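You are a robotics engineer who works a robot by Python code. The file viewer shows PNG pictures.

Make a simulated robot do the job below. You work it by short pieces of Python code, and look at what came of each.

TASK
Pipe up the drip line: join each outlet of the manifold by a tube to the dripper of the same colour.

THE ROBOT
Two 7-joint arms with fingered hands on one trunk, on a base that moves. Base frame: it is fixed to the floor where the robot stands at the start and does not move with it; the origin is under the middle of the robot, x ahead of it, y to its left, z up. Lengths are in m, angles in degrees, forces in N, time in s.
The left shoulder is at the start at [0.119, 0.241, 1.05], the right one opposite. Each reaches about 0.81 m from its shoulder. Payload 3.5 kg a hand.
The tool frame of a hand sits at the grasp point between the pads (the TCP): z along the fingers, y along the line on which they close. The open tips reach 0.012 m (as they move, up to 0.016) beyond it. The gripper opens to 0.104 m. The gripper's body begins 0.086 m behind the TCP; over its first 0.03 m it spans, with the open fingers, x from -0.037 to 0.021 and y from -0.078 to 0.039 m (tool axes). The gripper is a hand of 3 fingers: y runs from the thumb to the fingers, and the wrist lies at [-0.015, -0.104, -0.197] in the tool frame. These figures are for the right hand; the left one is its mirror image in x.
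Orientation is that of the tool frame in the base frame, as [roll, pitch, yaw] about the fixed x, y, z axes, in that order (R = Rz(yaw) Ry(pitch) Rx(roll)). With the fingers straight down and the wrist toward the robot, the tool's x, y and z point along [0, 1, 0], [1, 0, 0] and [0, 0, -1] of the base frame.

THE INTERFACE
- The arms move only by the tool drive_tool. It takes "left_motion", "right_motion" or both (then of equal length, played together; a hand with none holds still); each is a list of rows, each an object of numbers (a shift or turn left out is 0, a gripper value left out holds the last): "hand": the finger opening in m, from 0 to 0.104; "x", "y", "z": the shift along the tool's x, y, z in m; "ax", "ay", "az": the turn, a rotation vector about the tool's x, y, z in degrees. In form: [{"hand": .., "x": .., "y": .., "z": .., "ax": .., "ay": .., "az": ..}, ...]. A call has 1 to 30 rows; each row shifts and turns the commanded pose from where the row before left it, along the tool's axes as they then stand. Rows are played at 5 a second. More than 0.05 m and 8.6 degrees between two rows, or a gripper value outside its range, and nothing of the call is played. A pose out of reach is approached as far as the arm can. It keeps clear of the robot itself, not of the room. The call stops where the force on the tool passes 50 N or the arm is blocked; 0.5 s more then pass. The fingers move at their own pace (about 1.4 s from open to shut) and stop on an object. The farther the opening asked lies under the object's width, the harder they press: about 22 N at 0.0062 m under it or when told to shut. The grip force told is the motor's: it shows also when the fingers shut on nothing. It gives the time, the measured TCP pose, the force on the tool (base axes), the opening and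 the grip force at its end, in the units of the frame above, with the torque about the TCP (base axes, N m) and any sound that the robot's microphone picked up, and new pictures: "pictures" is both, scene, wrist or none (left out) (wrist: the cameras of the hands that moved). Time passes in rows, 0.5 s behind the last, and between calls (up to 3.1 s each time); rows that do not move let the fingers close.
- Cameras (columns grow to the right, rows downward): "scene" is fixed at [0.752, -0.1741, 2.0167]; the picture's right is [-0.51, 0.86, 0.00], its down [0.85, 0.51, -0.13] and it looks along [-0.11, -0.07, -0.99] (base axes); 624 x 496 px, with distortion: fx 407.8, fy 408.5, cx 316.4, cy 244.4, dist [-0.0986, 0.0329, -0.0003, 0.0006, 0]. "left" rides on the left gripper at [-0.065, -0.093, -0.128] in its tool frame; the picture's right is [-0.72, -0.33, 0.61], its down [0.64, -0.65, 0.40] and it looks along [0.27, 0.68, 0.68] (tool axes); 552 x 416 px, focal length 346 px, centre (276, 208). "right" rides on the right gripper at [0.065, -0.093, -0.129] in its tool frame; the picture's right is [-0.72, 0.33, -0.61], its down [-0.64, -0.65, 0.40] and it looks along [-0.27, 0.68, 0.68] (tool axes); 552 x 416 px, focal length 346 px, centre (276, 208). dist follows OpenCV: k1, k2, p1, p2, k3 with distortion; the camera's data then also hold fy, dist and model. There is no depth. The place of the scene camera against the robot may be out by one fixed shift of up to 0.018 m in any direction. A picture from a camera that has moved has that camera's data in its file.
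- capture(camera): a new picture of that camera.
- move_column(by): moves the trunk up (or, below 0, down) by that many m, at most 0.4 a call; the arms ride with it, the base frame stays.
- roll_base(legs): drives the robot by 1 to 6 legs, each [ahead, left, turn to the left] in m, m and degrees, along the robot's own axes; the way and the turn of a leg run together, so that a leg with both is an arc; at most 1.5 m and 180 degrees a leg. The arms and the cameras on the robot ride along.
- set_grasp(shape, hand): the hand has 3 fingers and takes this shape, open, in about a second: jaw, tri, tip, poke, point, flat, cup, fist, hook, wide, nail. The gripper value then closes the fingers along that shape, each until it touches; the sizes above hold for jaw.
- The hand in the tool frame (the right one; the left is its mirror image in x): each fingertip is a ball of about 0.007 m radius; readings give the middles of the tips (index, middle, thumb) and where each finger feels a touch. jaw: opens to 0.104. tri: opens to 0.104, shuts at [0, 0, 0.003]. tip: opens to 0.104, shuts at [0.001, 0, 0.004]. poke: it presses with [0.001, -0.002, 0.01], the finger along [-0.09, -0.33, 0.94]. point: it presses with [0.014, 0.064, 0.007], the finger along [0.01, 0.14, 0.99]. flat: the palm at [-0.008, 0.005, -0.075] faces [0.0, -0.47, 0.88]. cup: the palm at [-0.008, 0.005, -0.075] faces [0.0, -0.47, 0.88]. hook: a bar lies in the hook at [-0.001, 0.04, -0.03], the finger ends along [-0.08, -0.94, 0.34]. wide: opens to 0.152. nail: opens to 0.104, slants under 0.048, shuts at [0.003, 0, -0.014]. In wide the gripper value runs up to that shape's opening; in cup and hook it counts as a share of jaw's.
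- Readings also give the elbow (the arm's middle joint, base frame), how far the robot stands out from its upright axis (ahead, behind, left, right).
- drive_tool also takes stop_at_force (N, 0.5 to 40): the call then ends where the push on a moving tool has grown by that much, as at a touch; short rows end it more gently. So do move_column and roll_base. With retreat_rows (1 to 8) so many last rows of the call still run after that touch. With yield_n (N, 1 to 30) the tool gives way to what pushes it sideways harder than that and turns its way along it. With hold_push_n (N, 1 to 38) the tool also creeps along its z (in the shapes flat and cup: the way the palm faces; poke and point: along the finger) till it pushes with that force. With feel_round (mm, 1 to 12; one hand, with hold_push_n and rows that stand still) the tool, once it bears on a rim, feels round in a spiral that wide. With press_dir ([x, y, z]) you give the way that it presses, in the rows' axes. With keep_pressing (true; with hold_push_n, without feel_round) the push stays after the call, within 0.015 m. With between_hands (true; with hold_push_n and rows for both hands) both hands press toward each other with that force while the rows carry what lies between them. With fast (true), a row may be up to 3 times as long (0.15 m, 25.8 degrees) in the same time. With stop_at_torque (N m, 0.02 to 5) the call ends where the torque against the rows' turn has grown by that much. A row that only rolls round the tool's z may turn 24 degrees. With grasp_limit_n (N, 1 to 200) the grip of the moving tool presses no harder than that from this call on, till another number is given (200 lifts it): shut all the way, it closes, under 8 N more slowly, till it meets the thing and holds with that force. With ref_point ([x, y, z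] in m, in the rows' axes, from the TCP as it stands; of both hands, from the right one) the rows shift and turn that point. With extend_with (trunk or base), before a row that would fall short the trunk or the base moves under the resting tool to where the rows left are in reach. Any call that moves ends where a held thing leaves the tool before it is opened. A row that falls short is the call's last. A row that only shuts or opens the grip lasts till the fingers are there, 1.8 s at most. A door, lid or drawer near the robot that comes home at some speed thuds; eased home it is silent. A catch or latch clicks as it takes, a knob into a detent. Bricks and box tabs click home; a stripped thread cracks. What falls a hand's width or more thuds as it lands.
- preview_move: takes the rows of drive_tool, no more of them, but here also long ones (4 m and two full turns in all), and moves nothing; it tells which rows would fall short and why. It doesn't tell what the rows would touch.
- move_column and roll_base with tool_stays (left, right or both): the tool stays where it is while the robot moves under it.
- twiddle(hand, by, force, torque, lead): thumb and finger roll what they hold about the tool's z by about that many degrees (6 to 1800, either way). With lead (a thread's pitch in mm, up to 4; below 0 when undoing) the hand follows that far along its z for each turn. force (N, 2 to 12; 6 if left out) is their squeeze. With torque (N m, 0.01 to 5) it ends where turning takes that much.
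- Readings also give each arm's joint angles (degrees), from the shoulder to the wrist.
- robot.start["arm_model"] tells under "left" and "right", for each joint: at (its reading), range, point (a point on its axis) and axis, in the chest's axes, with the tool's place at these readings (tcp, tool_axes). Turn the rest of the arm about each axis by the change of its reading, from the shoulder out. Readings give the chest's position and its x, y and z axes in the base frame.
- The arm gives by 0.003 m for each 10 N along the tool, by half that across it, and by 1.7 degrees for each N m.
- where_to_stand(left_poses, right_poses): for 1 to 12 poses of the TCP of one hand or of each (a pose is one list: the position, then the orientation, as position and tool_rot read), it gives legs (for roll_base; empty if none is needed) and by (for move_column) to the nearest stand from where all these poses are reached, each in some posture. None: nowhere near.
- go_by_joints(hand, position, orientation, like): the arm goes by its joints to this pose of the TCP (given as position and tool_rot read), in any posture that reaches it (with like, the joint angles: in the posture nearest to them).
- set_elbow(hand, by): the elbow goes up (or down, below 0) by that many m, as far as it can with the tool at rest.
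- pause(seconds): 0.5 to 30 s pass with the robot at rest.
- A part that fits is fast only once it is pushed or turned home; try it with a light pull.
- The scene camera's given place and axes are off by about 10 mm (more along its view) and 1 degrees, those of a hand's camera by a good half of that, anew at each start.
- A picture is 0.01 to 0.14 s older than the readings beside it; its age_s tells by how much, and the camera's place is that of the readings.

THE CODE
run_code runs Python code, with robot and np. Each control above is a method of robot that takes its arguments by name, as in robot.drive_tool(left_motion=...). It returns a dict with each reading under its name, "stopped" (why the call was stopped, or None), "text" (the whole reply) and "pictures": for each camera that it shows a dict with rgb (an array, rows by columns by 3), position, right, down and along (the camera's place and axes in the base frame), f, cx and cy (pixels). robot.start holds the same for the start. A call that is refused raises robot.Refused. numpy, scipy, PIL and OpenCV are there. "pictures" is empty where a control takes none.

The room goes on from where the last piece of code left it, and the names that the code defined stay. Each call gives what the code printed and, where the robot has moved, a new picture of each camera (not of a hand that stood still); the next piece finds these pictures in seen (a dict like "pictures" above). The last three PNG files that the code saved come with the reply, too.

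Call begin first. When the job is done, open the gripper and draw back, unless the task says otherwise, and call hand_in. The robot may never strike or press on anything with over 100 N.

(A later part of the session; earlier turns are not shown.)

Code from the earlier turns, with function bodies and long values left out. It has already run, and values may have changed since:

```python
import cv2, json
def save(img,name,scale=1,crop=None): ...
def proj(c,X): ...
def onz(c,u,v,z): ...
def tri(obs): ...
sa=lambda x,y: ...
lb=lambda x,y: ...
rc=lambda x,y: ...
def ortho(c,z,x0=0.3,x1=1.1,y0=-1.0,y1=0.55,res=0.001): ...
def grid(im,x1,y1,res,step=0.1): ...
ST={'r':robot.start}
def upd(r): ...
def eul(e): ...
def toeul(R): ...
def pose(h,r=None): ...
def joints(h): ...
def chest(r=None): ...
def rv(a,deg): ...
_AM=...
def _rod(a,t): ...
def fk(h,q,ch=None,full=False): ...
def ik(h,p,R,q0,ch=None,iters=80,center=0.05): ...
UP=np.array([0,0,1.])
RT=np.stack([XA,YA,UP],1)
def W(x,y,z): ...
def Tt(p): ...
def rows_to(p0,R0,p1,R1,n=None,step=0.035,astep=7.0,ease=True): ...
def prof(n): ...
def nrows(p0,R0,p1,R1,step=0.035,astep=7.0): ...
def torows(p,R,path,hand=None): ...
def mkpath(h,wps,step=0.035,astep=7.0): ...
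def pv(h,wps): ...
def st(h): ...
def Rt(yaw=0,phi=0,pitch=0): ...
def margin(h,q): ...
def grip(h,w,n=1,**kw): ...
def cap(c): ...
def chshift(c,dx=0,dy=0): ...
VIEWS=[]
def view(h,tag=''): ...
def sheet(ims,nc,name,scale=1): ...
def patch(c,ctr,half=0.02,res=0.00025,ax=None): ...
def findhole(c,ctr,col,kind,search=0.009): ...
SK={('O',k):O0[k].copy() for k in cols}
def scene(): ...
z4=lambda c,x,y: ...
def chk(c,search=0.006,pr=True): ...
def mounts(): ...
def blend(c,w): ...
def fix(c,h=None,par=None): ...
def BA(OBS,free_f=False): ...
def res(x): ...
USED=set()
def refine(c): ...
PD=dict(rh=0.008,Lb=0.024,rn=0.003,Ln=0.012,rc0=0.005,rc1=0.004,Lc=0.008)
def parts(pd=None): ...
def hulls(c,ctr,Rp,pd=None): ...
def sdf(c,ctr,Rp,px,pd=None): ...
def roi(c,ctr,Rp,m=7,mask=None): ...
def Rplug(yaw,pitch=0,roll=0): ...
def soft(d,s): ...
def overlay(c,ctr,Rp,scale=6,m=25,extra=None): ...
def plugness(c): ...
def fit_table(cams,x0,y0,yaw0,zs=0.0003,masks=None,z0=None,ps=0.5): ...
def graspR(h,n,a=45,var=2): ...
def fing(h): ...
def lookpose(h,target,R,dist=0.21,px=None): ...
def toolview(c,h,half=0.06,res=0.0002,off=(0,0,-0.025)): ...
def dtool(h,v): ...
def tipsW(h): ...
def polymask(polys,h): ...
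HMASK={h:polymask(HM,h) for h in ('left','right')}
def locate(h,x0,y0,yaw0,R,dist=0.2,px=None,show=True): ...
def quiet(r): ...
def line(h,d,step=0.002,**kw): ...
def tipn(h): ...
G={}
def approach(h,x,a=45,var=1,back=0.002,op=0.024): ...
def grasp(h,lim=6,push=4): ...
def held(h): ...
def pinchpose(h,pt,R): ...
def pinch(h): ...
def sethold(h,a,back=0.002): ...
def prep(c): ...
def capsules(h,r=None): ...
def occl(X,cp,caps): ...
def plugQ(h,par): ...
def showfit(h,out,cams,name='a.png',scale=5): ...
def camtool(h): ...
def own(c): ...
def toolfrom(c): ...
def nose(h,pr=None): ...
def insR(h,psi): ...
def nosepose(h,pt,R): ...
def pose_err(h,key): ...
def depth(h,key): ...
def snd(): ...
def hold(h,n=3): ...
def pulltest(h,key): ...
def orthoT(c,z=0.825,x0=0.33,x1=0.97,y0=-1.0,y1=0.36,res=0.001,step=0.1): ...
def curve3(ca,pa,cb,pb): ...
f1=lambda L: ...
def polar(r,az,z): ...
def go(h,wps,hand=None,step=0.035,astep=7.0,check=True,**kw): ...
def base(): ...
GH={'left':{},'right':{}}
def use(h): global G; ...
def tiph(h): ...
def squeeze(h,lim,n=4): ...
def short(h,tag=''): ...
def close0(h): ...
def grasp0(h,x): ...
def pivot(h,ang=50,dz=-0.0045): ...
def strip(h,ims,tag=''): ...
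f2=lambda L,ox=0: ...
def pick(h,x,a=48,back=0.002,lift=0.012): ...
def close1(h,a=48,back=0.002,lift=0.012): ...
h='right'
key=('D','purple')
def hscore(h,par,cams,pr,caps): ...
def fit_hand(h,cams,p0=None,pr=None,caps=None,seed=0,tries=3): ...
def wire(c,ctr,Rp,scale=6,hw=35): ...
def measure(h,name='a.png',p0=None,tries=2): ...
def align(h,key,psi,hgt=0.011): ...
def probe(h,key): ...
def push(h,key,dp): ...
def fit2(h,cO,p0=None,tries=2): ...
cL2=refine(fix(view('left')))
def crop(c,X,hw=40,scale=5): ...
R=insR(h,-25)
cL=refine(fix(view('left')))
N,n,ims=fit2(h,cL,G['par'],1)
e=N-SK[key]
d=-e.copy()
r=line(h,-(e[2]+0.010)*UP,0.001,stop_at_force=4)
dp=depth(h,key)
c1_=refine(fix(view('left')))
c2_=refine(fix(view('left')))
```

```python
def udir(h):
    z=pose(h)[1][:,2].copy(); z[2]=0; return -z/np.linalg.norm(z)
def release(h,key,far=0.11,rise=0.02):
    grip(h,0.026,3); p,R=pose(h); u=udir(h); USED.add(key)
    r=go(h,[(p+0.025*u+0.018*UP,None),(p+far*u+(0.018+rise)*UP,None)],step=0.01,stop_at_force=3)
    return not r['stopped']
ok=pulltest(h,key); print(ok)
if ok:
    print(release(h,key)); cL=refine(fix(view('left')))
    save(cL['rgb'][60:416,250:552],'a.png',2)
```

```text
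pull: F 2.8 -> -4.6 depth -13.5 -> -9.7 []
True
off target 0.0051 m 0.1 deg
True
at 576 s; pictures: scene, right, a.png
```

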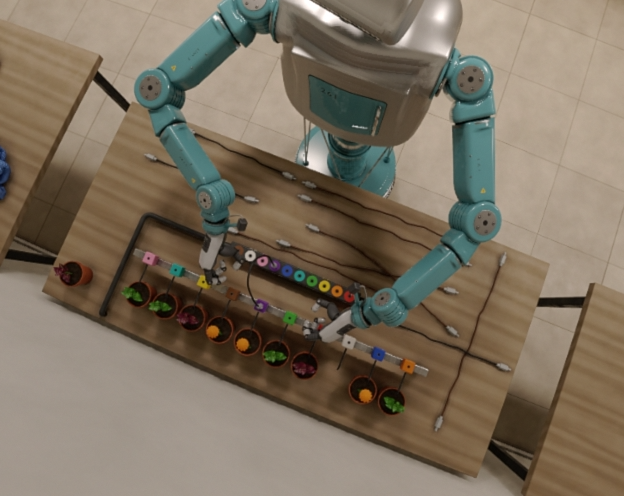

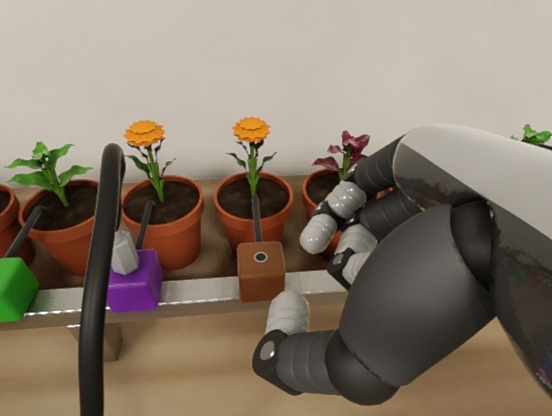

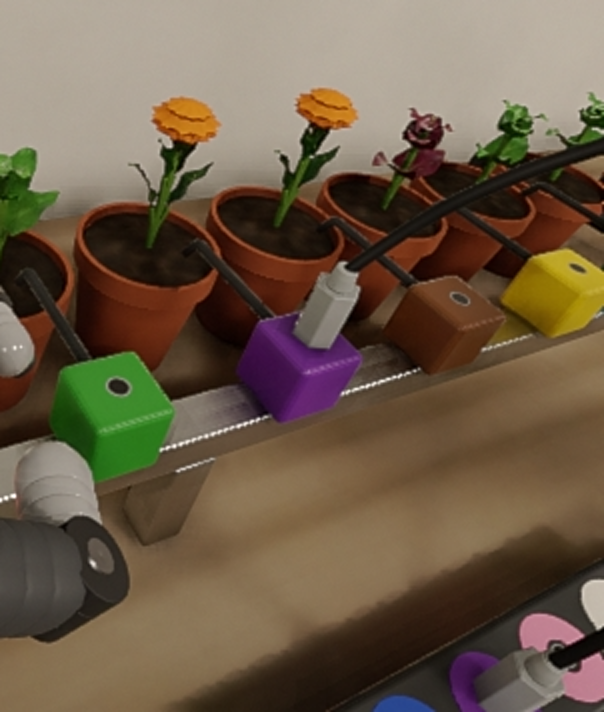

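```python
go('right',[(W(0.62,-0.62,1.03),Rt(-10,30)),(W(0.55,-0.65,1.02),Rt(0,10))])
go('left',[(W(0.66,-0.22,1.02),Rt(0,-35)),(W(0.55,-0.13,1.02),Rt(0,-10))])
vs=[v for v in VIEWS if v['hand']=='right' and v['tag']=='ins'][-3:]
caps0=[(np.array([.003,.0095,-.0138]),np.array([.003,.0295,-.0188]),.0072),(np.array([.003,-.0138,-.015]),np.array([.003,-.0438,-.019]),.0085),(np.array([.003,-.0438,-.019]),np.array([.003,-.04,-.055]),.0095)]
for rh,Lb in ((0.0081,0.024),(0.0079,0.024),(0.0079,0.0232),(0.0077,0.0232)):
    PD['rh']=rh; PD['Lb']=Lb
    for v in vs:
        o=fit_hand('right',[own(v)],p0=[0.001,0,-0.003,48,0,-3],pr=v['pose'],caps=caps0,tries=1)[0]; print(rh,Lb,round(o[0],1),(o[1][:3]*1000).round(1),o[1][3:].round(1))
PD['rh']=0.0081; PD['Lb']=0.024
```

```text
off target 0.0036 m 0.3 deg
0.0081 0.024 26.7 [ 1.  -0.7 -3.1] [52.6 -0.2 -0.9]
0.0081 0.024 25.5 [ 0.7 -0.4 -3.2] [52.   1.7 -2.2]
0.0081 0.024 25.7 [ 0.4 -0.4 -3.1] [51.8  2.5 -2.6]
0.0079 0.024 25.8 [ 0.5 -0.6 -3.1] [52.9  0.3 -2.5]
0.0079 0.024 24.7 [ 0.6 -0.5 -3.2] [52.7  0.1 -1.9]
0.0079 0.024 24.9 [ 0.5 -0.6 -3.2] [52.6 -0.  -2.4]
0.0079 0.0232 26.1 [ 0.2 -0.3 -3.1] [52.6  1.1 -2.8]
0.0079 0.0232 24.9 [ 0.5 -0.5 -3.1] [52.3 -0.6 -1.7]
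0.0079 0.0232 25.1 [ 0.4 -0.6 -3.2] [52.2 -0.6 -2.3]
0.0077 0.0232 25.3 [ 0.3 -0.7 -3.1] [52.9 -0.2 -2. ]
0.0077 0.0232 23.8 [ 0.3 -0.8 -3.2] [53.3 -0.7 -2.4]
0.0077 0.0232 23.6 [ 0.2 -0.8 -3.2] [52.8 -0.6 -2.7]
at 581 s; pictures: scene, right, left
```

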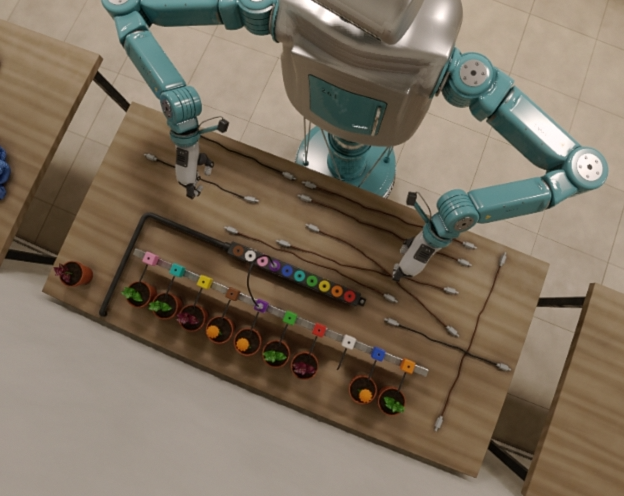

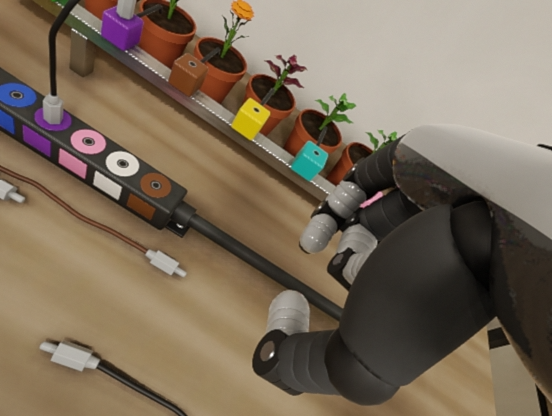

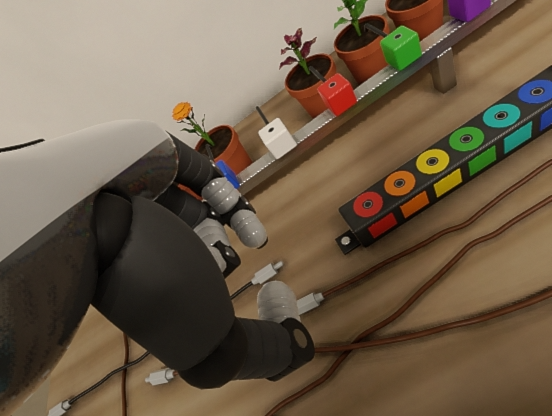

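```python
PD['rh']=0.0079
BPRI={'right':-1.5,'left':-1.0}
def fit_hand(h,cams,p0=None,pr=None,caps=None,seed=0,tries=3):
    p0=np.array([0.002,-0.0005,-0.003,43,0,-10] if p0 is None else p0,float); p0[1]=-0.0005; p0[4]=BPRI[h]
    sg=np.array([.002,.0008,.0015,6,1.5 if len(cams)==1 else 3,12]); pr=pr or pose(h); caps=caps or capsules(h)
    rng=np.random.default_rng(seed); out=[]
    for tr in range(tries):
        m=p0.copy(); C=np.diag(sg**2)
        for it in range(15):
            Xs=rng.multivariate_normal(m,C,500 if it<3 else 150); s=hscore(h,Xs,cams,pr,caps)-0.5*(((Xs-p0)/sg)**2).sum(1)
            el=Xs[np.argsort(-s)[:20]]; C=0.7*((el-m).T@(el-m)/len(el) if it<7 else np.cov(el.T))+0.3*C; m=el.mean(0)
        out.append((s.max(),m))
    out.sort(key=lambda o:-o[0])
    return out
CH0=(Tt(chest()[0])-np.r_[base()[:2],0],RT.T@chest()[1]); print(CH0[0])
def chat(bx,by): return W(*(CH0[0]+[bx,by,0])),RT@rv([0,1,0],6.9)
SEED=np.array([45,35,-50,90,45,-60,30.])
def quality(h,p,R,bx,by):
    q,e,ea=ik(h,p,R,SEED,chat(bx,by),iters=45); m=_AM[h]['rng']; mg=np.minimum(q-m[:,0],m[:,1]-q); mg[3]=min(q[3]-25,144-q[3]+10)
    return (mg.min() if e<0.002 and ea<1 else -e*1000-ea),q
def scan(items,ys,bx=0.105):
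    for by in ys: print('%.2f'%by,[int(quality(h,p,R,bx,by)[0]) for h,p,R in items])
def pickpose(h,x,y,yaw,a=48):
    n=W(np.cos(np.radians(yaw)),np.sin(np.radians(yaw)),0); R=graspR(h,n,a,1); return h,W(x,y,0.828)-R@tipn(h),R
def inspose(h,key,psi):
    R=Rt(psi,45 if h=='right' else -45); return h,SK[key]+0.013*UP-R@tipn(h),R
print('picks'); scan([pickpose('right',0.526,-0.37,-90),pickpose('left',0.652,0.12,72)],np.arange(-0.25,0.01,0.05))
print('R outlet pink, R dripper'); scan([inspose('right',('O','pink'),-10),inspose('right',('O','pink'),-30),inspose('right',('D','purple'),-25),inspose('right',('D','purple'),-55)],np.arange(-0.55,-0.1,0.07))
print('L dripper pink'); scan([inspose('left',('D','pink'),25),inspose('left',('D','pink'),55)],np.arange(-1.0,-0.6,0.07))
```

```text
[ 0.0442 -0.0003  1.2182]
picks
-0.25 [17, 49]
-0.20 [18, 42]
-0.15 [16, 36]
-0.10 [14, 32]
-0.05 [16, 28]
-0.00 [21, 26]
R outlet pink, R dripper
-0.55 [27, 20, 4, -242]
-0.48 [35, 27, 19, 4]
-0.41 [44, 35, 28, 15]
-0.34 [53, 43, 36, 23]
-0.27 [62, 52, 43, 29]
-0.20 [61, 55, 49, 36]
-0.13 [52, 61, 45, 43]
L dripper pink
-1.00 [47, 41]
-0.93 [48, 34]
-0.86 [41, 27]
-0.79 [33, 20]
-0.72 [25, 12]
-0.65 [15, -64]
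at 581 s; pictures: none, as the robot has not moved
```

```python
def base_to(x,y,**kw):
    b=base(); a=np.radians(b[2]); d=np.array([x-b[0],y-b[1]]); leg=[float(d[0]*np.cos(a)+d[1]*np.sin(a)),float(-d[0]*np.sin(a)+d[1]*np.cos(a)),float(-b[2]) if abs(b[2])>0.6 else 0.0]
    r=upd(robot.roll_base(legs=[leg],**kw)); print('base',base()); return r
def sg(h): return 1 if h=='right' else -1
def upright(h,inward=0.035,z=0.885,yaw=None):
    use(h); p=pinch(h); R=pose(h)[1]; y=Tt(R[:,1]); psi=np.degrees(np.arctan2(y[1],y[0])); u=udir(h)
    p1=p.copy(); p1[2]=0.865; p2=p+inward*u; p2[2]=z
    r=go(h,[pinchpose(h,p1+0.3*inward*u,Rt(psi,-sg(h)*42)),pinchpose(h,p2,Rt(psi if yaw is None else yaw,sg(h)*45))],step=0.02,astep=6); short(h,'upright')
    return not r['stopped']
base_to(0.10,-0.15)
x,c=locate('right',0.526,-0.37,-90,Rt(0,0),show=False); ims=[overlay(c,W(*x[:3]),Rplug(*x[3:]),3)]
ok=pick('right',x); ims+=G['ims']
if ok and upright('right'): v,im=measure('right',None,G['par'],1); ims.append(cv2.resize(im,(330,330)))
sheet(ims,4,'a.png')
```

```text
base [ 0.1015 -0.1521  0.35  ]
plug [  0.5271  -0.369    0.827  -92.2124  -0.2213   4.9958] err 0.0033
off target 0.0036 m 0.5 deg
elbow z 1.1207
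down r gap 39.2 touch [None, None, [7.5, -15.2, -8.4]] g 0.1 Fz 1.4 h [9.3, 10.0]
shut r gap 25.5 touch [[2.2, 6.3, -10.2], None, [3.3, -9.4, -9.6]] g 9.4 Fz 5.3 h [8.9, 10.3]
firm r gap 25.2 touch [[0.3, 5.7, -11.2], None, [2.7, -9.3, -9.7]] g 9.9 Fz 0.2 h [17.5, 19.6]
22.9 [ 2.4 -0.5 -2.8] [ 43.2  -1.8 -11.6]
upright r gap 25.2 touch [[1.2, 6.4, -11.8], None, [2.3, -8.4, -9.6]] g 9.7 Fz -0.4 h [64.5, 64.4]
22.1 [ 2.  -0.7 -3.1] [40.2 -0.2 -9.3]
at 603 s; pictures: scene, right, left, a.png
```

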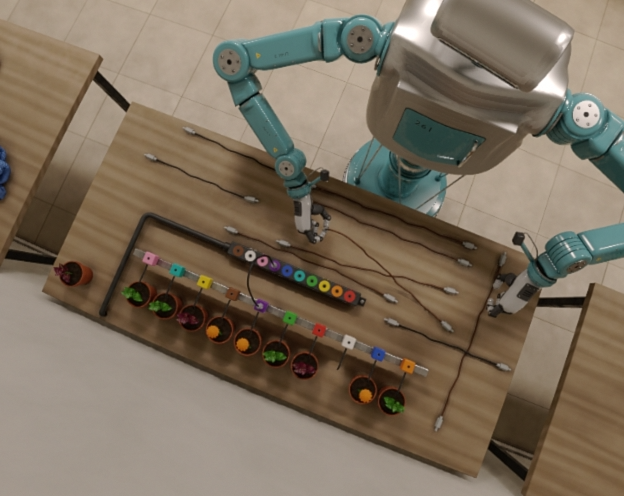

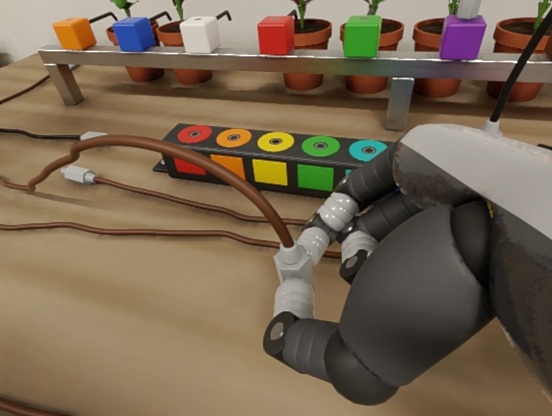

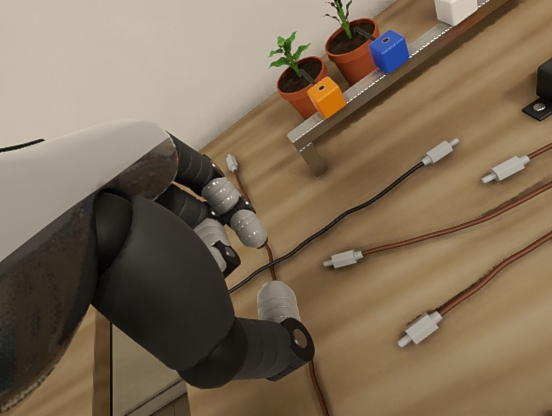

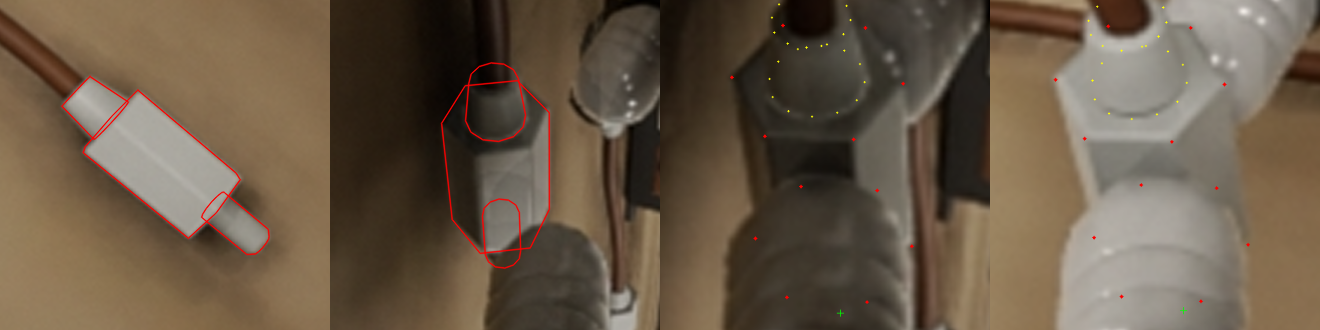

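```python
def blobs(c=None):
    c=c or scene(); x1,y1,res=0.97,0.36,0.001
    xs=np.arange(x1,0.365,-res); ys=np.arange(y1,-1.0,-res); X,Y=np.meshgrid(xs,ys,indexing='ij')
    uv=proj(c,np.stack([X.ravel(),Y.ravel(),np.full(X.size,0.83)],1)@RT.T).reshape(X.shape+(2,)).astype(np.float32)
    f=cv2.remap(c['rgb'],uv[...,0],uv[...,1],cv2.INTER_CUBIC).astype(np.float32); sat=(f.max(2)-f.min(2))/(f.max(2)+f.min(2)+1)
    m=((sat<0.13)&(f.mean(2)>105)).astype(np.uint8); n,lab,stt,cen=cv2.connectedComponentsWithStats(m); out=[]
    for i in range(1,n):
        if 200<stt[i,4]<900:
            P_=np.stack([X[lab==i],Y[lab==i]],1); mu=P_.mean(0); w,V=np.linalg.eigh(np.cov(P_.T))
            if w[1]>3*w[0]: out.append((mu[0],mu[1],np.degrees(np.arctan2(V[1,1],V[0,1]))))
    return out
def guess(x,y,yaw):
    B=blobs(); d=[np.hypot(b[0]-x,b[1]-y) for b in B]; b=B[int(np.argmin(d))]
    if min(d)>0.05: print('no blob near'); return x,y,yaw
    a=yaw+((b[2]-yaw+90)%180-90); print('guess',round(b[0],3),round(b[1],3),round(a)); return b[0],b[1],a
def fullpick(h,x0,y0,yaw0,a=48,lookR=None,up=True,**kw):
    x,c=locate(h,x0,y0,yaw0,Rt(yaw0+90*sg(h),0) if lookR is None else lookR,show=False); ims=[overlay(c,W(*x[:3]),Rplug(*x[3:]),3)]
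    _,e=fit_table([c],x[0],x[1],x[3],masks=[HMASK[h]]); ok=False
    if e<0.015:
        ok=pick(h,x,a=a); ims+=G['ims']
        if ok and up:
            ok=upright(h,**kw)
            if ok: v,im=measure(h,None,G['par'],1); ims.append(cv2.resize(im,(330,330)))
    GH[h]['sheet']=[cv2.resize(i,(240,240),interpolation=cv2.INTER_AREA) for i in ims]; sheet(GH[h]['sheet'],4,'%s.png'%h[0])
    print(h,'picked',ok); return ok
fullpick('left',*guess(0.646,0.10,72))
```

```text
guess 0.644 0.096 70
plug [ 0.6463  0.0977  0.827  70.187  -0.0603 -0.7626] err 0.0035
elbow z 1.0901
down l gap 39.2 touch [None, None, [-8.8, -14.0, -8.8]] g 0.0 Fz 1.6 h [9.4, 9.7]
shut l gap 25.1 touch [[-1.6, 7.2, -9.2], None, [-1.6, -9.2, -9.8]] g 8.5 Fz 6.2 h [9.0, 9.5]
firm l gap 25.2 touch [[-1.2, 6.5, -10.7], None, [-2.2, -9.1, -10.5]] g 9.5 Fz 0.5 h [17.1, 17.9]
23.1 [ 2.2 -0.4 -2.4] [ 43.7  -0.3 -10.3]
upright l gap 25.2 touch [[-1.4, 6.2, -10.1], None, [-2.0, -9.1, -9.6]] g 9.7 Fz -0.3 h [65.9, 66.8]
21.5 [ 2.6 -0.9 -3.7] [42.8  0.3  9.7]
left picked True
at 624 s; pictures: scene, left, l.png
```

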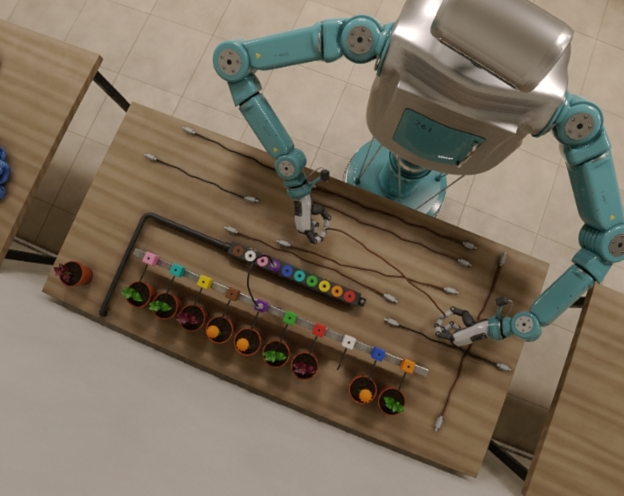

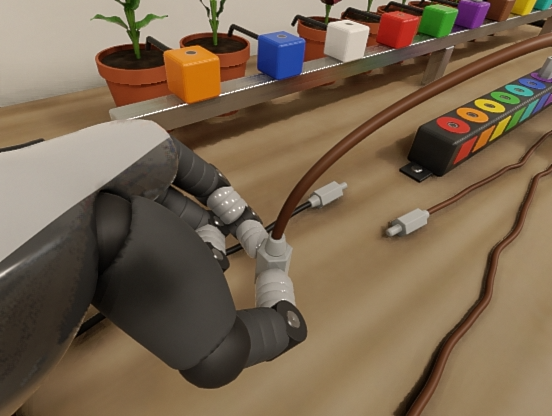

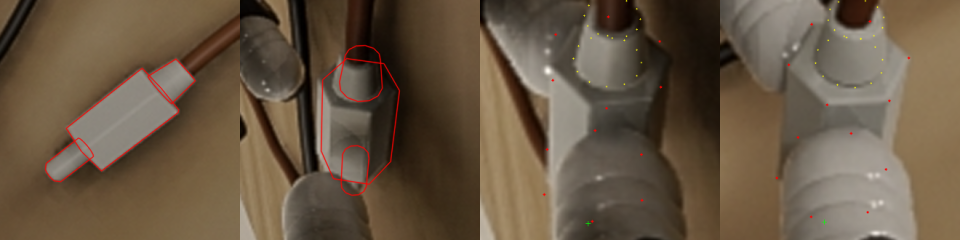

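```python
def close1(h,a=48,back=0.002,lift=0.012):
    upd(robot.drive_tool(**{h+'_motion':[{'hand':0.0}]+[{}]*5},grasp_limit_n=5,hold_push_n=6,press_dir=dtool(h,-UP))); squeeze(h,9,4); short(h,'shut')
    r=line(h,lift*UP,0.003)
    if r['stopped']: print(r['stopped']); return False
    for lim in (12,16,22): r=squeeze(h,lim,4)
    short(h,'firm')
    if r.get(h+'_touch') is None: return False
    G['par']=np.array([back,-0.0005,-0.003,a-4,0,-10*sg(h)]); v,im=measure(h,None,G['par'],tries=1); G['ims'].append(cv2.resize(im,(330,330)))
    return True
def carry(h,pts,**kw):
    use(h); wps=[pinchpose(h,W(*p),Rt(psi,sg(h)*45)) for p,psi in pts]
    r=go(h,wps,step=kw.pop('step',0.022),astep=6,**kw)
    if r['stopped']: raise RuntimeError('stopped')
def obs_pose(o,key,psi,dist=0.31,phi=48):
    return lookpose(o,SK[key]+0.012*UP,Rt(psi,sg(o)*phi),dist,(410,220) if o=='left' else (142,220))
def hover(h,key,psi,via=(-0.06,-0.02,0.035),hgt=0.012):
    use(h); R=insR(h,psi); t=pv(h,[nosepose(h,SK[key]+W(*via),R),nosepose(h,SK[key]-0.014*UP,R)])['text']
    if not t.startswith('every'): raise RuntimeError(t[:300])
    r=go(h,[nosepose(h,SK[key]+W(*via),R),nosepose(h,SK[key]+0.028*UP,R)],step=0.02,astep=6)
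    if r['stopped']: raise RuntimeError('stopped')
    v,im=measure(h,None,G['par'],1); R=insR(h,psi)
    r=go(h,[nosepose(h,SK[key]+hgt*UP,R)],step=0.006,stop_at_force=5); q=joints(h); m=_AM[h]['rng']; print('q',q,'margin',np.minimum(q-m[:,0],m[:,1]-q).min().round())
def look2(h,key,both=True,name='a.png'):
    use(h); o='left' if h=='right' else 'right'
    c=refine(fix(view(h,'ins'))); pr=toolfrom(c); cams=[c]
    if both: cams.append(refine(fix(view(o,'obs'))))
    out=fit_hand(h,cams,p0=G['par'],pr=pr,tries=1); showfit(h,out,[c],None); t,Q=G['inhand']; N,n=nose(h,pr); e=N-SK[key]; G['e']=e
    print('nose',(Tt(e)*1000).round(1),'axis',Tt(n).round(3),'holes',[cc.get('nref') for cc in cams])
    G['look']=[overlay(cc,pr[0]+pr[1]@t,pr[1]@Q,3,extra=[SK[key]]) for cc in cams]
    if name: sheet(G['look'],len(cams),name)
    return e
carry('left',[((0.58,-0.06,0.93),0)]); carry('right',[((0.55,-0.36,0.93),-10)])
base_to(0.105,-0.27); key=('O','pink')
p,R=obs_pose('left',key,12); print(Tt(p)); 
hover('right',key,-15)
use('left'); go('left',[(p,R)],step=0.02); short('left')
e=look2('right',key,False,None); e=look2('right',key,True)
```

```text
off target 0.0034 m 0.1 deg
base [ 0.1031 -0.2681  0.05  ]
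[ 0.582  -0.3332  0.9206]
20.3 [ 2.8 -0.7 -2.8] [40.  -1.1 -3.6]
q [ 63.2  55.7 -86.2  95.8  16.2 -15.1 120.3] margin 48.0
 l gap 24.6 touch [[-1.5, 5.9, -11.2], None, [-0.9, -8.1, -10.6]] g 10.2 Fz -0.3 h [114.4, 113.7]
21.0 [ 2.5 -0.5 -2.8] [ 39.2  -0.2 -10.6]
nose [-0.7 -1.5 11.3] axis [ 0.008 -0.016 -1.   ] holes [6]
56.3 [ 2.  -0.1 -2.8] [40.7  2.3 -7.4]
nose [ 0.8 -1.2 11.9] axis [ 0.056 -0.002 -0.998] holes [6, 5]
at 635 s; pictures: scene, right, left, a.png
```

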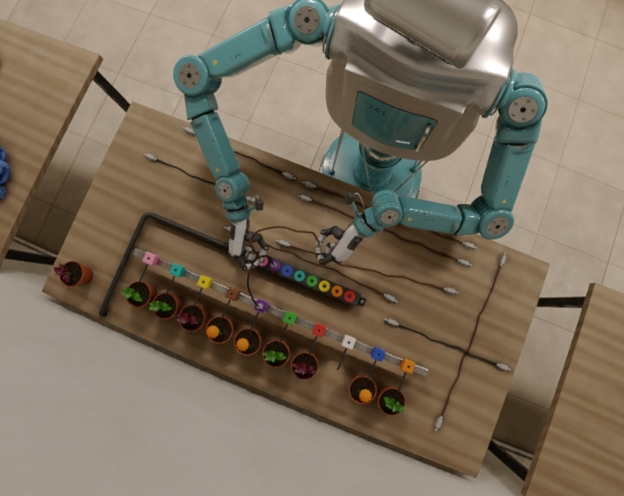

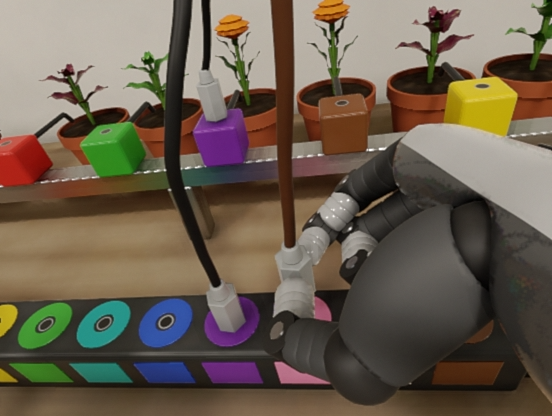

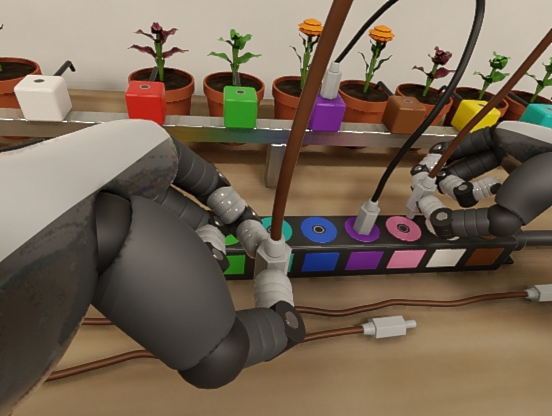

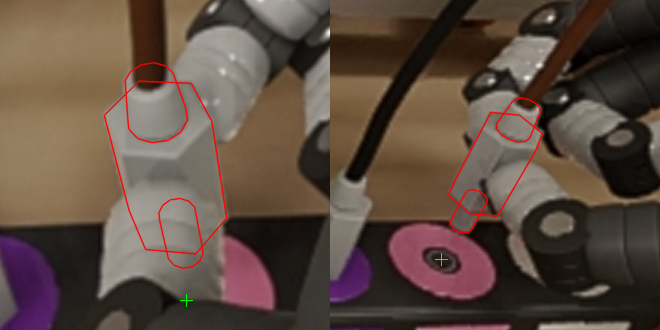

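```python
BPRI={'right':0.0,'left':0.0}
def insert(h,key,both=True):
    use(h); e=G['e']; d=-e.copy(); d[2]=-(e[2]-0.004)
    line(h,d,0.002,stop_at_force=4)
    for i in range(3):
        e=look2(h,key,both,None); d=-e.copy(); d[2]=0
        if np.linalg.norm(d)<0.0007: break
        line(h,d,0.002)
        if np.linalg.norm(d)<0.0013: break
    ims=list(G['look'])
    r=line(h,-(e[2]+0.012)*UP,0.001,stop_at_force=4); dp=depth(h,key); print('probe',r['stopped'] is not None,dp,snd()); ok='snap' in str(snd())
    if not ok and dp[2]<-3.0: ok=push(h,key,dp[2])
    o='left' if h=='right' else 'right'
    ims.append(cv2.resize(crop(fix(view(o if both else h)),SK[key]+0.012*UP,40,4),(330,330)))
    sheet([cv2.resize(i,(260,260),interpolation=cv2.INTER_AREA) for i in ims],len(ims),'a.png')
    return ok
ok=insert('right',key); print(ok)
if ok and pulltest('right',key): print('released',release('right',key,far=0.07,rise=0.03))
```

```text
57.7 [ 2.5  0.4 -3. ] [41.5  1.2 -7.3]
nose [1.3 0.5 3.4] axis [ 0.043  0.017 -0.999] holes [5, 5]
56.8 [ 2.1 -0.1 -2.9] [41.6  0.6 -7.4]
nose [-0.5  0.5  3.6] axis [ 0.033  0.021 -0.999] holes [5, 5]
probe True [-0.7  1.1 -6.3] []
push False [ -1.1  -0.  -14.7] [ 0.1 -2.  11.1] [('heard', 'snap')]
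 r gap 24.4 touch [[4.0, 6.1, -11.1], None, [2.2, -8.0, -9.0]] g 21.8 Fz 11.1 h [53.7, 54.0]
True
pull: F 2.2 -> -4.9 depth -14.5 -> -13.2 []
off target 0.0032 m 0.1 deg
released True
at 656 s; pictures: scene, right, a.png
```

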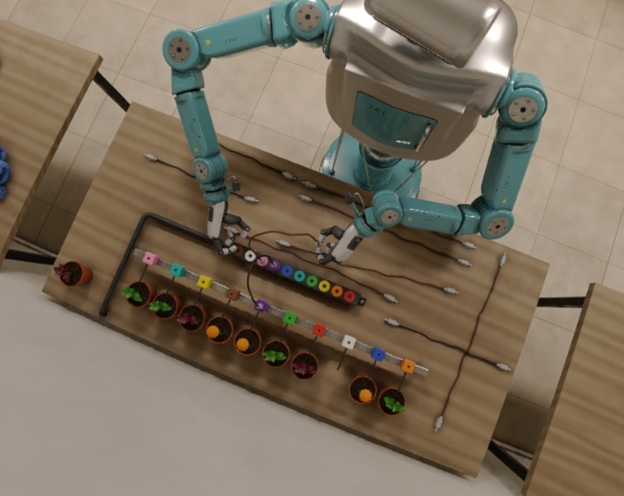

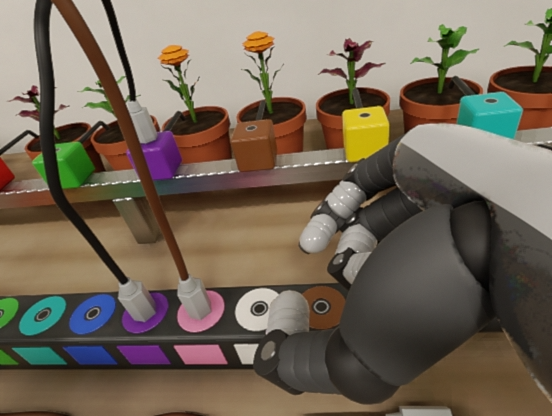

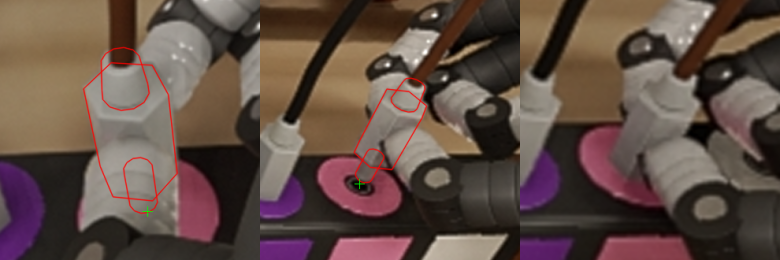

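```python
def park(h,y=None,z=1.04,x=0.54):
    y=base()[1]-sg(h)*0.30 if y is None else y
    p=Tt(pose(h)[0]); mid=W(min(p[0],0.60),(p[1]+y)/2,max(p[2]+0.02,z-0.02))
    return go(h,[(mid,None),(W(x,y,z),Rt(0,sg(h)*15))])
park('right',-0.66)
carry('left',[((0.55,-0.27,1.02),25),((0.55,-0.26,1.08),35)])
base_to(0.10,-0.60); short('left')
carry('left',[((0.57,-0.66,1.03),45)])
base_to(0.10,-0.92,tool_stays='left'); short('left'); st('left'); st('right')
```

```text
base [ 0.0992 -0.6026  0.25  ]
 l gap 24.5 touch [[-2.5, 5.7, -11.9], None, [-1.8, -7.7, -11.1]] g 9.5 Fz 0.5 h [259.5, 259.1]
base [ 0.1034 -0.9193  0.35  ]
 l gap 25.5 touch [[-2.3, 5.8, -10.4], None, [-2.7, -9.1, -12.2]] g 9.8 Fz 0.4 h [211.2, 211.2]
left T [ 0.5755 -0.6634  1.0181] rot [179.6, 45.0, 143.3] F [-0.1, -0.1, 0.4] w 0.0086 g 9.8 q [29.8, 67.0, -33.8, 141.5, 20.4, -74.3, 123.1]
right T [ 0.5431 -1.3053  1.0393] rot [179.8, -15.2, 99.0] F [-0.4, -0.4, -0.3] w 0.0267 g 0.1 q [48.7, 96.9, -44.0, 118.6, 89.5, -46.5, 30.5]
at 674 s; pictures: scene, right, left
```

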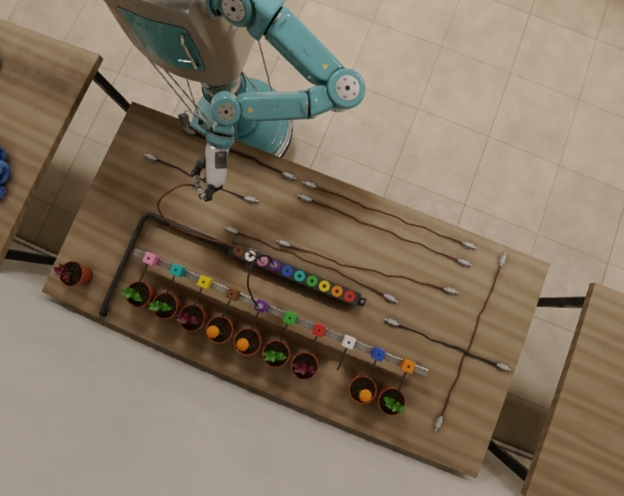

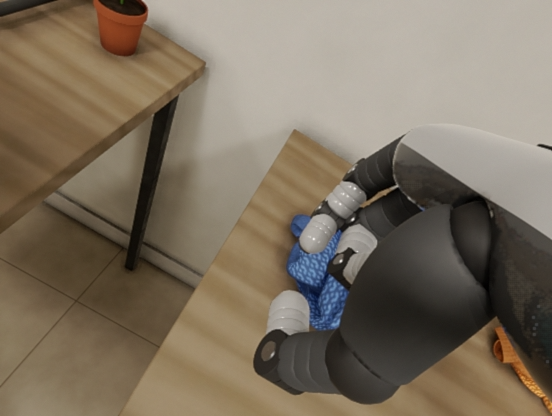

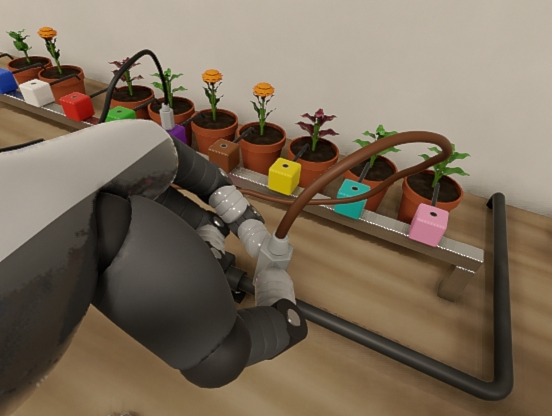

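```python
key=('D','pink')
carry('left',[((0.68,-0.75,1.03),55)])
hover('left',key,55,via=(-0.03,-0.005,0.06))
p,R=obs_pose('right',key,-5,0.29); print(Tt(p))
go('right',[(W(0.60,-1.05,1.03),R),(p,R)])
e=look2('left',key,True)
```

```text
26.4 [ 2.4 -1.  -3.4] [31.8  1.2  2.4]
q [ 48.6  24.1 -46.6  85.1  -4.7 -56.5 127.2] margin 45.0
[ 0.7251 -0.8733  0.9735]
44.2 [ 3.  -0.7 -4.5] [34.9 -1.1  7.5]
nose [ 2.9 -3.2 12.8] axis [ 0.021 -0.069 -0.997] holes [None, 1]
at 683 s; pictures: scene, right, left, a.png
```

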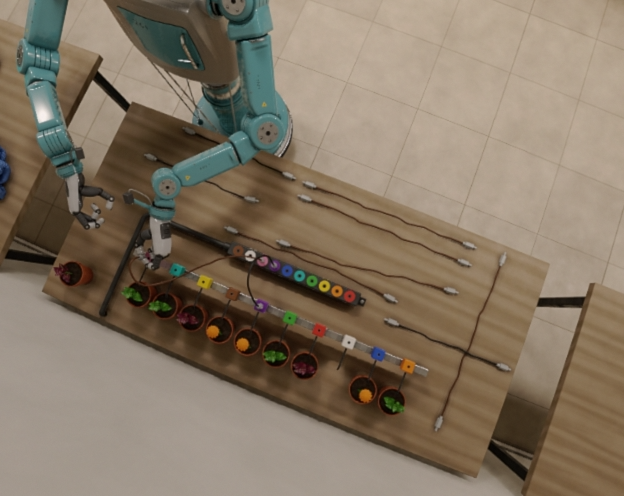

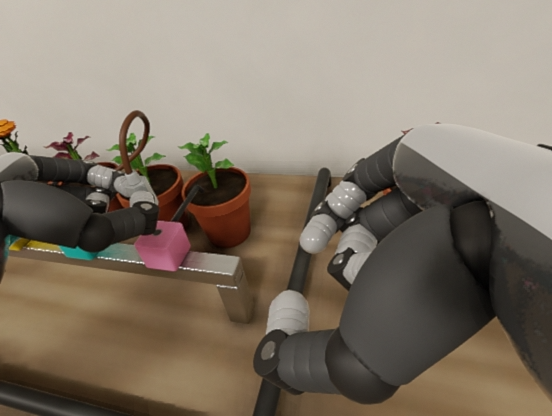

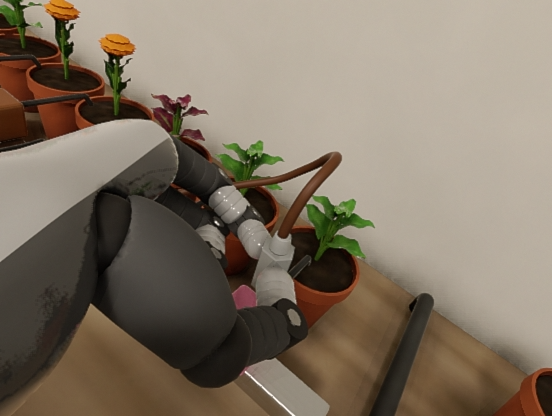

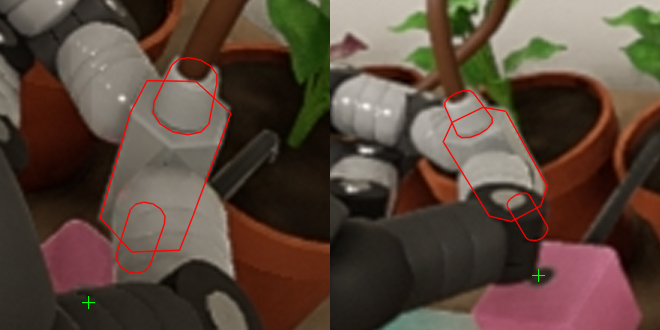

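```python
p,R=obs_pose('right',key,35,0.29); print(Tt(p))
go('right',[(p,R)],step=0.02)
use('left'); R=insR('left',45); go('left',[nosepose('left',SK[key]+0.012*UP,R)],step=0.006,astep=4,stop_at_force=5)
e=look2('left',key,True)
```

```text
[ 0.8223 -0.8845  0.9735]
Traceback (most recent call last):
  File "code81", line 3, in <module>
    go('right',[(p,R)],step=0.02)
    ~~^^^^^^^^^^^^^^^^^^^^^^^^^^^
  File "code50", line 6, in go
    if not t.startswith('every'): raise RuntimeError('preview: '+t[:400])
                                  ^^^^^^^^^^^^^^^^^^^^^^^^^^^^^^^^^^^^^^^
RuntimeError: preview: right hand would fall short: row 2, 3 (row 2: the arm is stretched; short by 0.012 m and 5.0 degrees; the last pose is in reach with the trunk moved by -0.3 m; with extend_with the robot looks for a place from which the rows are in reach)
right fingertips at the last pose, as now bent (base frame): [[0.968, -0.745, 0.986], [0.972, -0.786, 1.0], [0.938, -0.775, 0.986]]
at 683 s; pictures: scene
```

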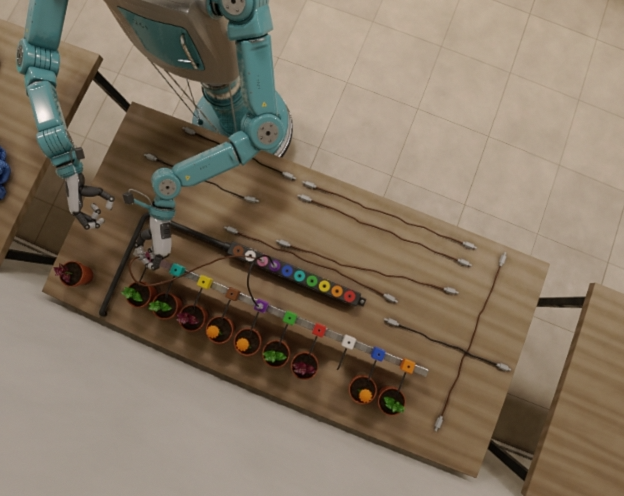

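```python
p,R=obs_pose('right',key,20,0.29); print(Tt(p))
go('right',[(p,R)],step=0.02)
use('left'); R=insR('left',28); go('left',[nosepose('left',SK[key]+0.014*UP,R)],step=0.006,astep=4,stop_at_force=5)
e=look2('left',key,True)
```

```text
[ 0.7852 -0.8884  0.9735]
Traceback (most recent call last):
  File "code82", line 3, in <module>
    go('right',[(p,R)],step=0.02)
    ~~^^^^^^^^^^^^^^^^^^^^^^^^^^^
  File "code50", line 6, in go
    if not t.startswith('every'): raise RuntimeError('preview: '+t[:400])
                                  ^^^^^^^^^^^^^^^^^^^^^^^^^^^^^^^^^^^^^^^
RuntimeError: preview: right hand would fall short: row 1 (row 1: the arm is stretched; short by 0.005 m and 2.0 degrees; the last pose is in reach with the trunk moved by -0.15 m; with extend_with the robot looks for a place from which the rows are in reach)
right fingertips at the last pose, as now bent (base frame): [[0.933, -0.76, 0.986], [0.926, -0.801, 1.0], [0.896, -0.781, 0.986]]
at 683 s; pictures: scene
```

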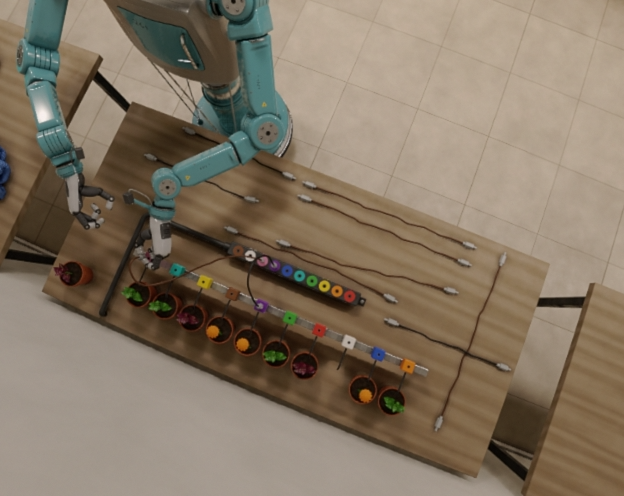

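```python
p,R=obs_pose('right',key,3,0.29); print(Tt(p))
go('right',[(p,R)],step=0.02)
use('left'); R=insR('left',20); go('left',[nosepose('left',SK[key]+0.016*UP,R)],step=0.006,astep=4,stop_at_force=5); st('left')
e=look2('left',key,True)
```

```text
[ 0.7435 -0.881   0.9735]
off target 0.0036 m 0.3 deg
left T [ 0.7926 -0.7513  0.9562] rot [177.9, 54.8, 116.8] F [-0.6, 0.2, 0.0] w 0.0082 g 10.1 q [68.2, 39.1, -73.2, 72.7, 57.5, -18.9, 79.7]
70.3 [ 2.2 -0.  -4.3] [30.4 -0.4  1.7]
nose [-0.4  1.2 15.2] axis [-0.015  0.082 -0.997] holes [None, 1]
at 687 s; pictures: scene, right, left, a.png
```

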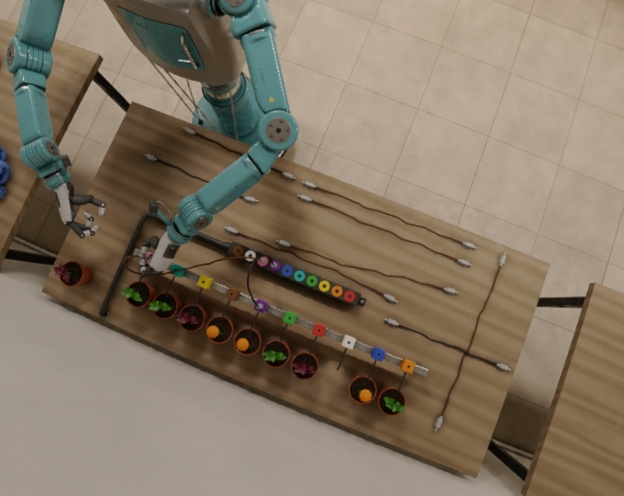

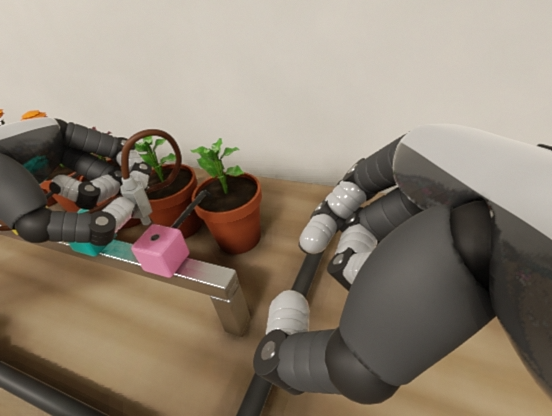

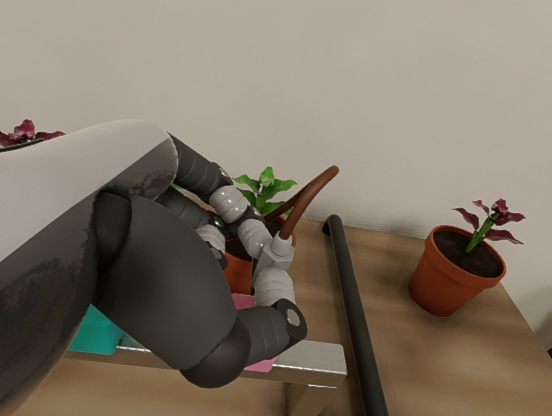

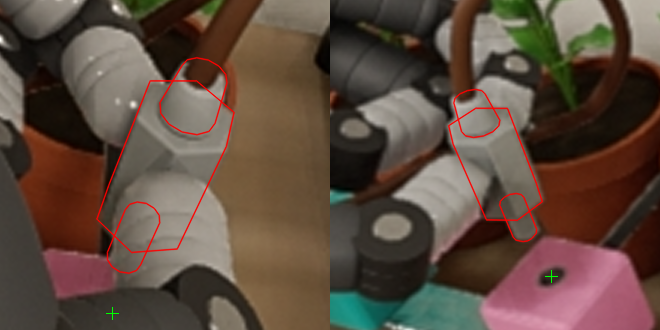

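```python
use('left'); R=insR('left',20); go('left',[nosepose('left',SK[key]+0.011*UP,R)],step=0.006,astep=4,stop_at_force=5)
e=look2('left',key,True,None)
ok=insert('left',key); print(ok)
```

```text
61.4 [ 1.8  0.5 -4.5] [31.1  1.7  1.8]
nose [ 0.8  0.1 10.6] axis [ 0.035  0.002 -0.999] holes [None, 1]
64.2 [ 2.3 -0.5 -4.3] [31.1  0.8  2.9]
nose [-0.2 -1.1  4. ] axis [ 0.021 -0.005 -1.   ] holes [None, 1]
probe True [ 0.6  1.5 -4.9] []
push False [  1.    0.6 -13.2] [-0.7  1.1 10.2] [('heard', 'snap')]
 l gap 23.6 touch [[-2.4, 4.1, -11.5], None, [-2.6, -9.3, -11.8]] g 22.2 Fz 10.2 h [118.3, 121.1]
True
at 696 s; pictures: scene, left, a.png
```

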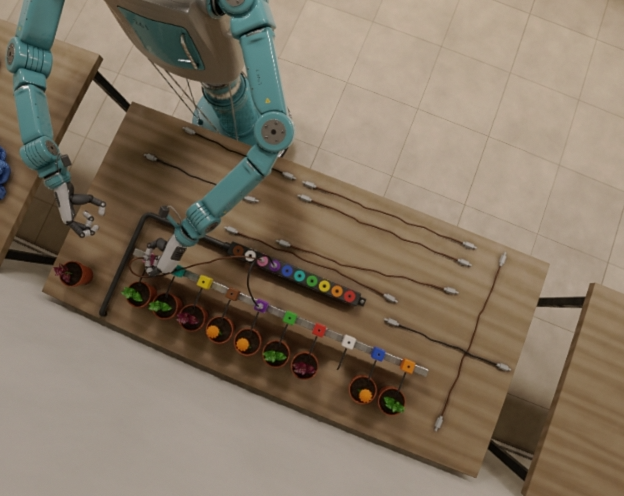

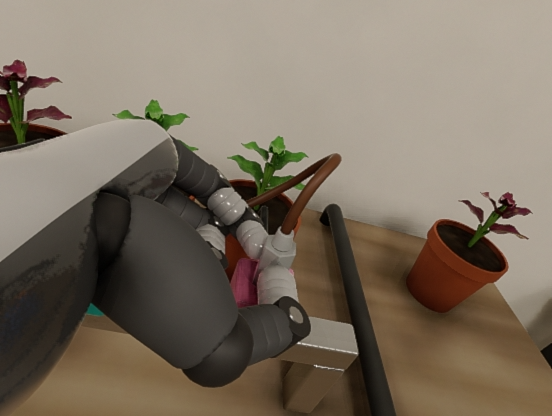

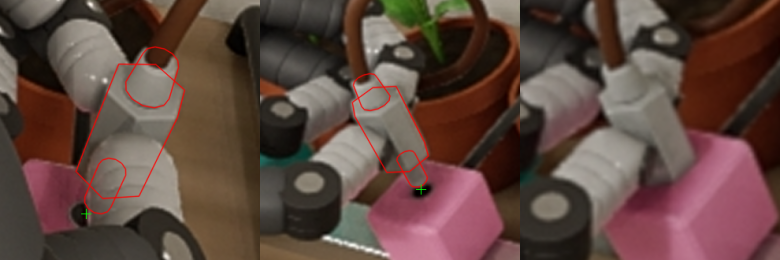

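```python
if pulltest('left',key): print('released',release('left',key,far=0.06,rise=0.06))
c=view('right'); 
go('left',[(W(0.64,-0.66,1.07),None),(W(0.54,-0.64,1.05),Rt(0,-15))])
park('right')
save(orthoT(scene(),z=0.9,x0=0.55,y0=-0.95,y1=-0.1,step=0.1),'a.png')
```

```text
pull: F 3.1 -> -4.1 depth -13.4 -> -11.4 []
released True
off target 0.0033 m 0.3 deg
at 716 s; pictures: scene, right, left, a.png
```

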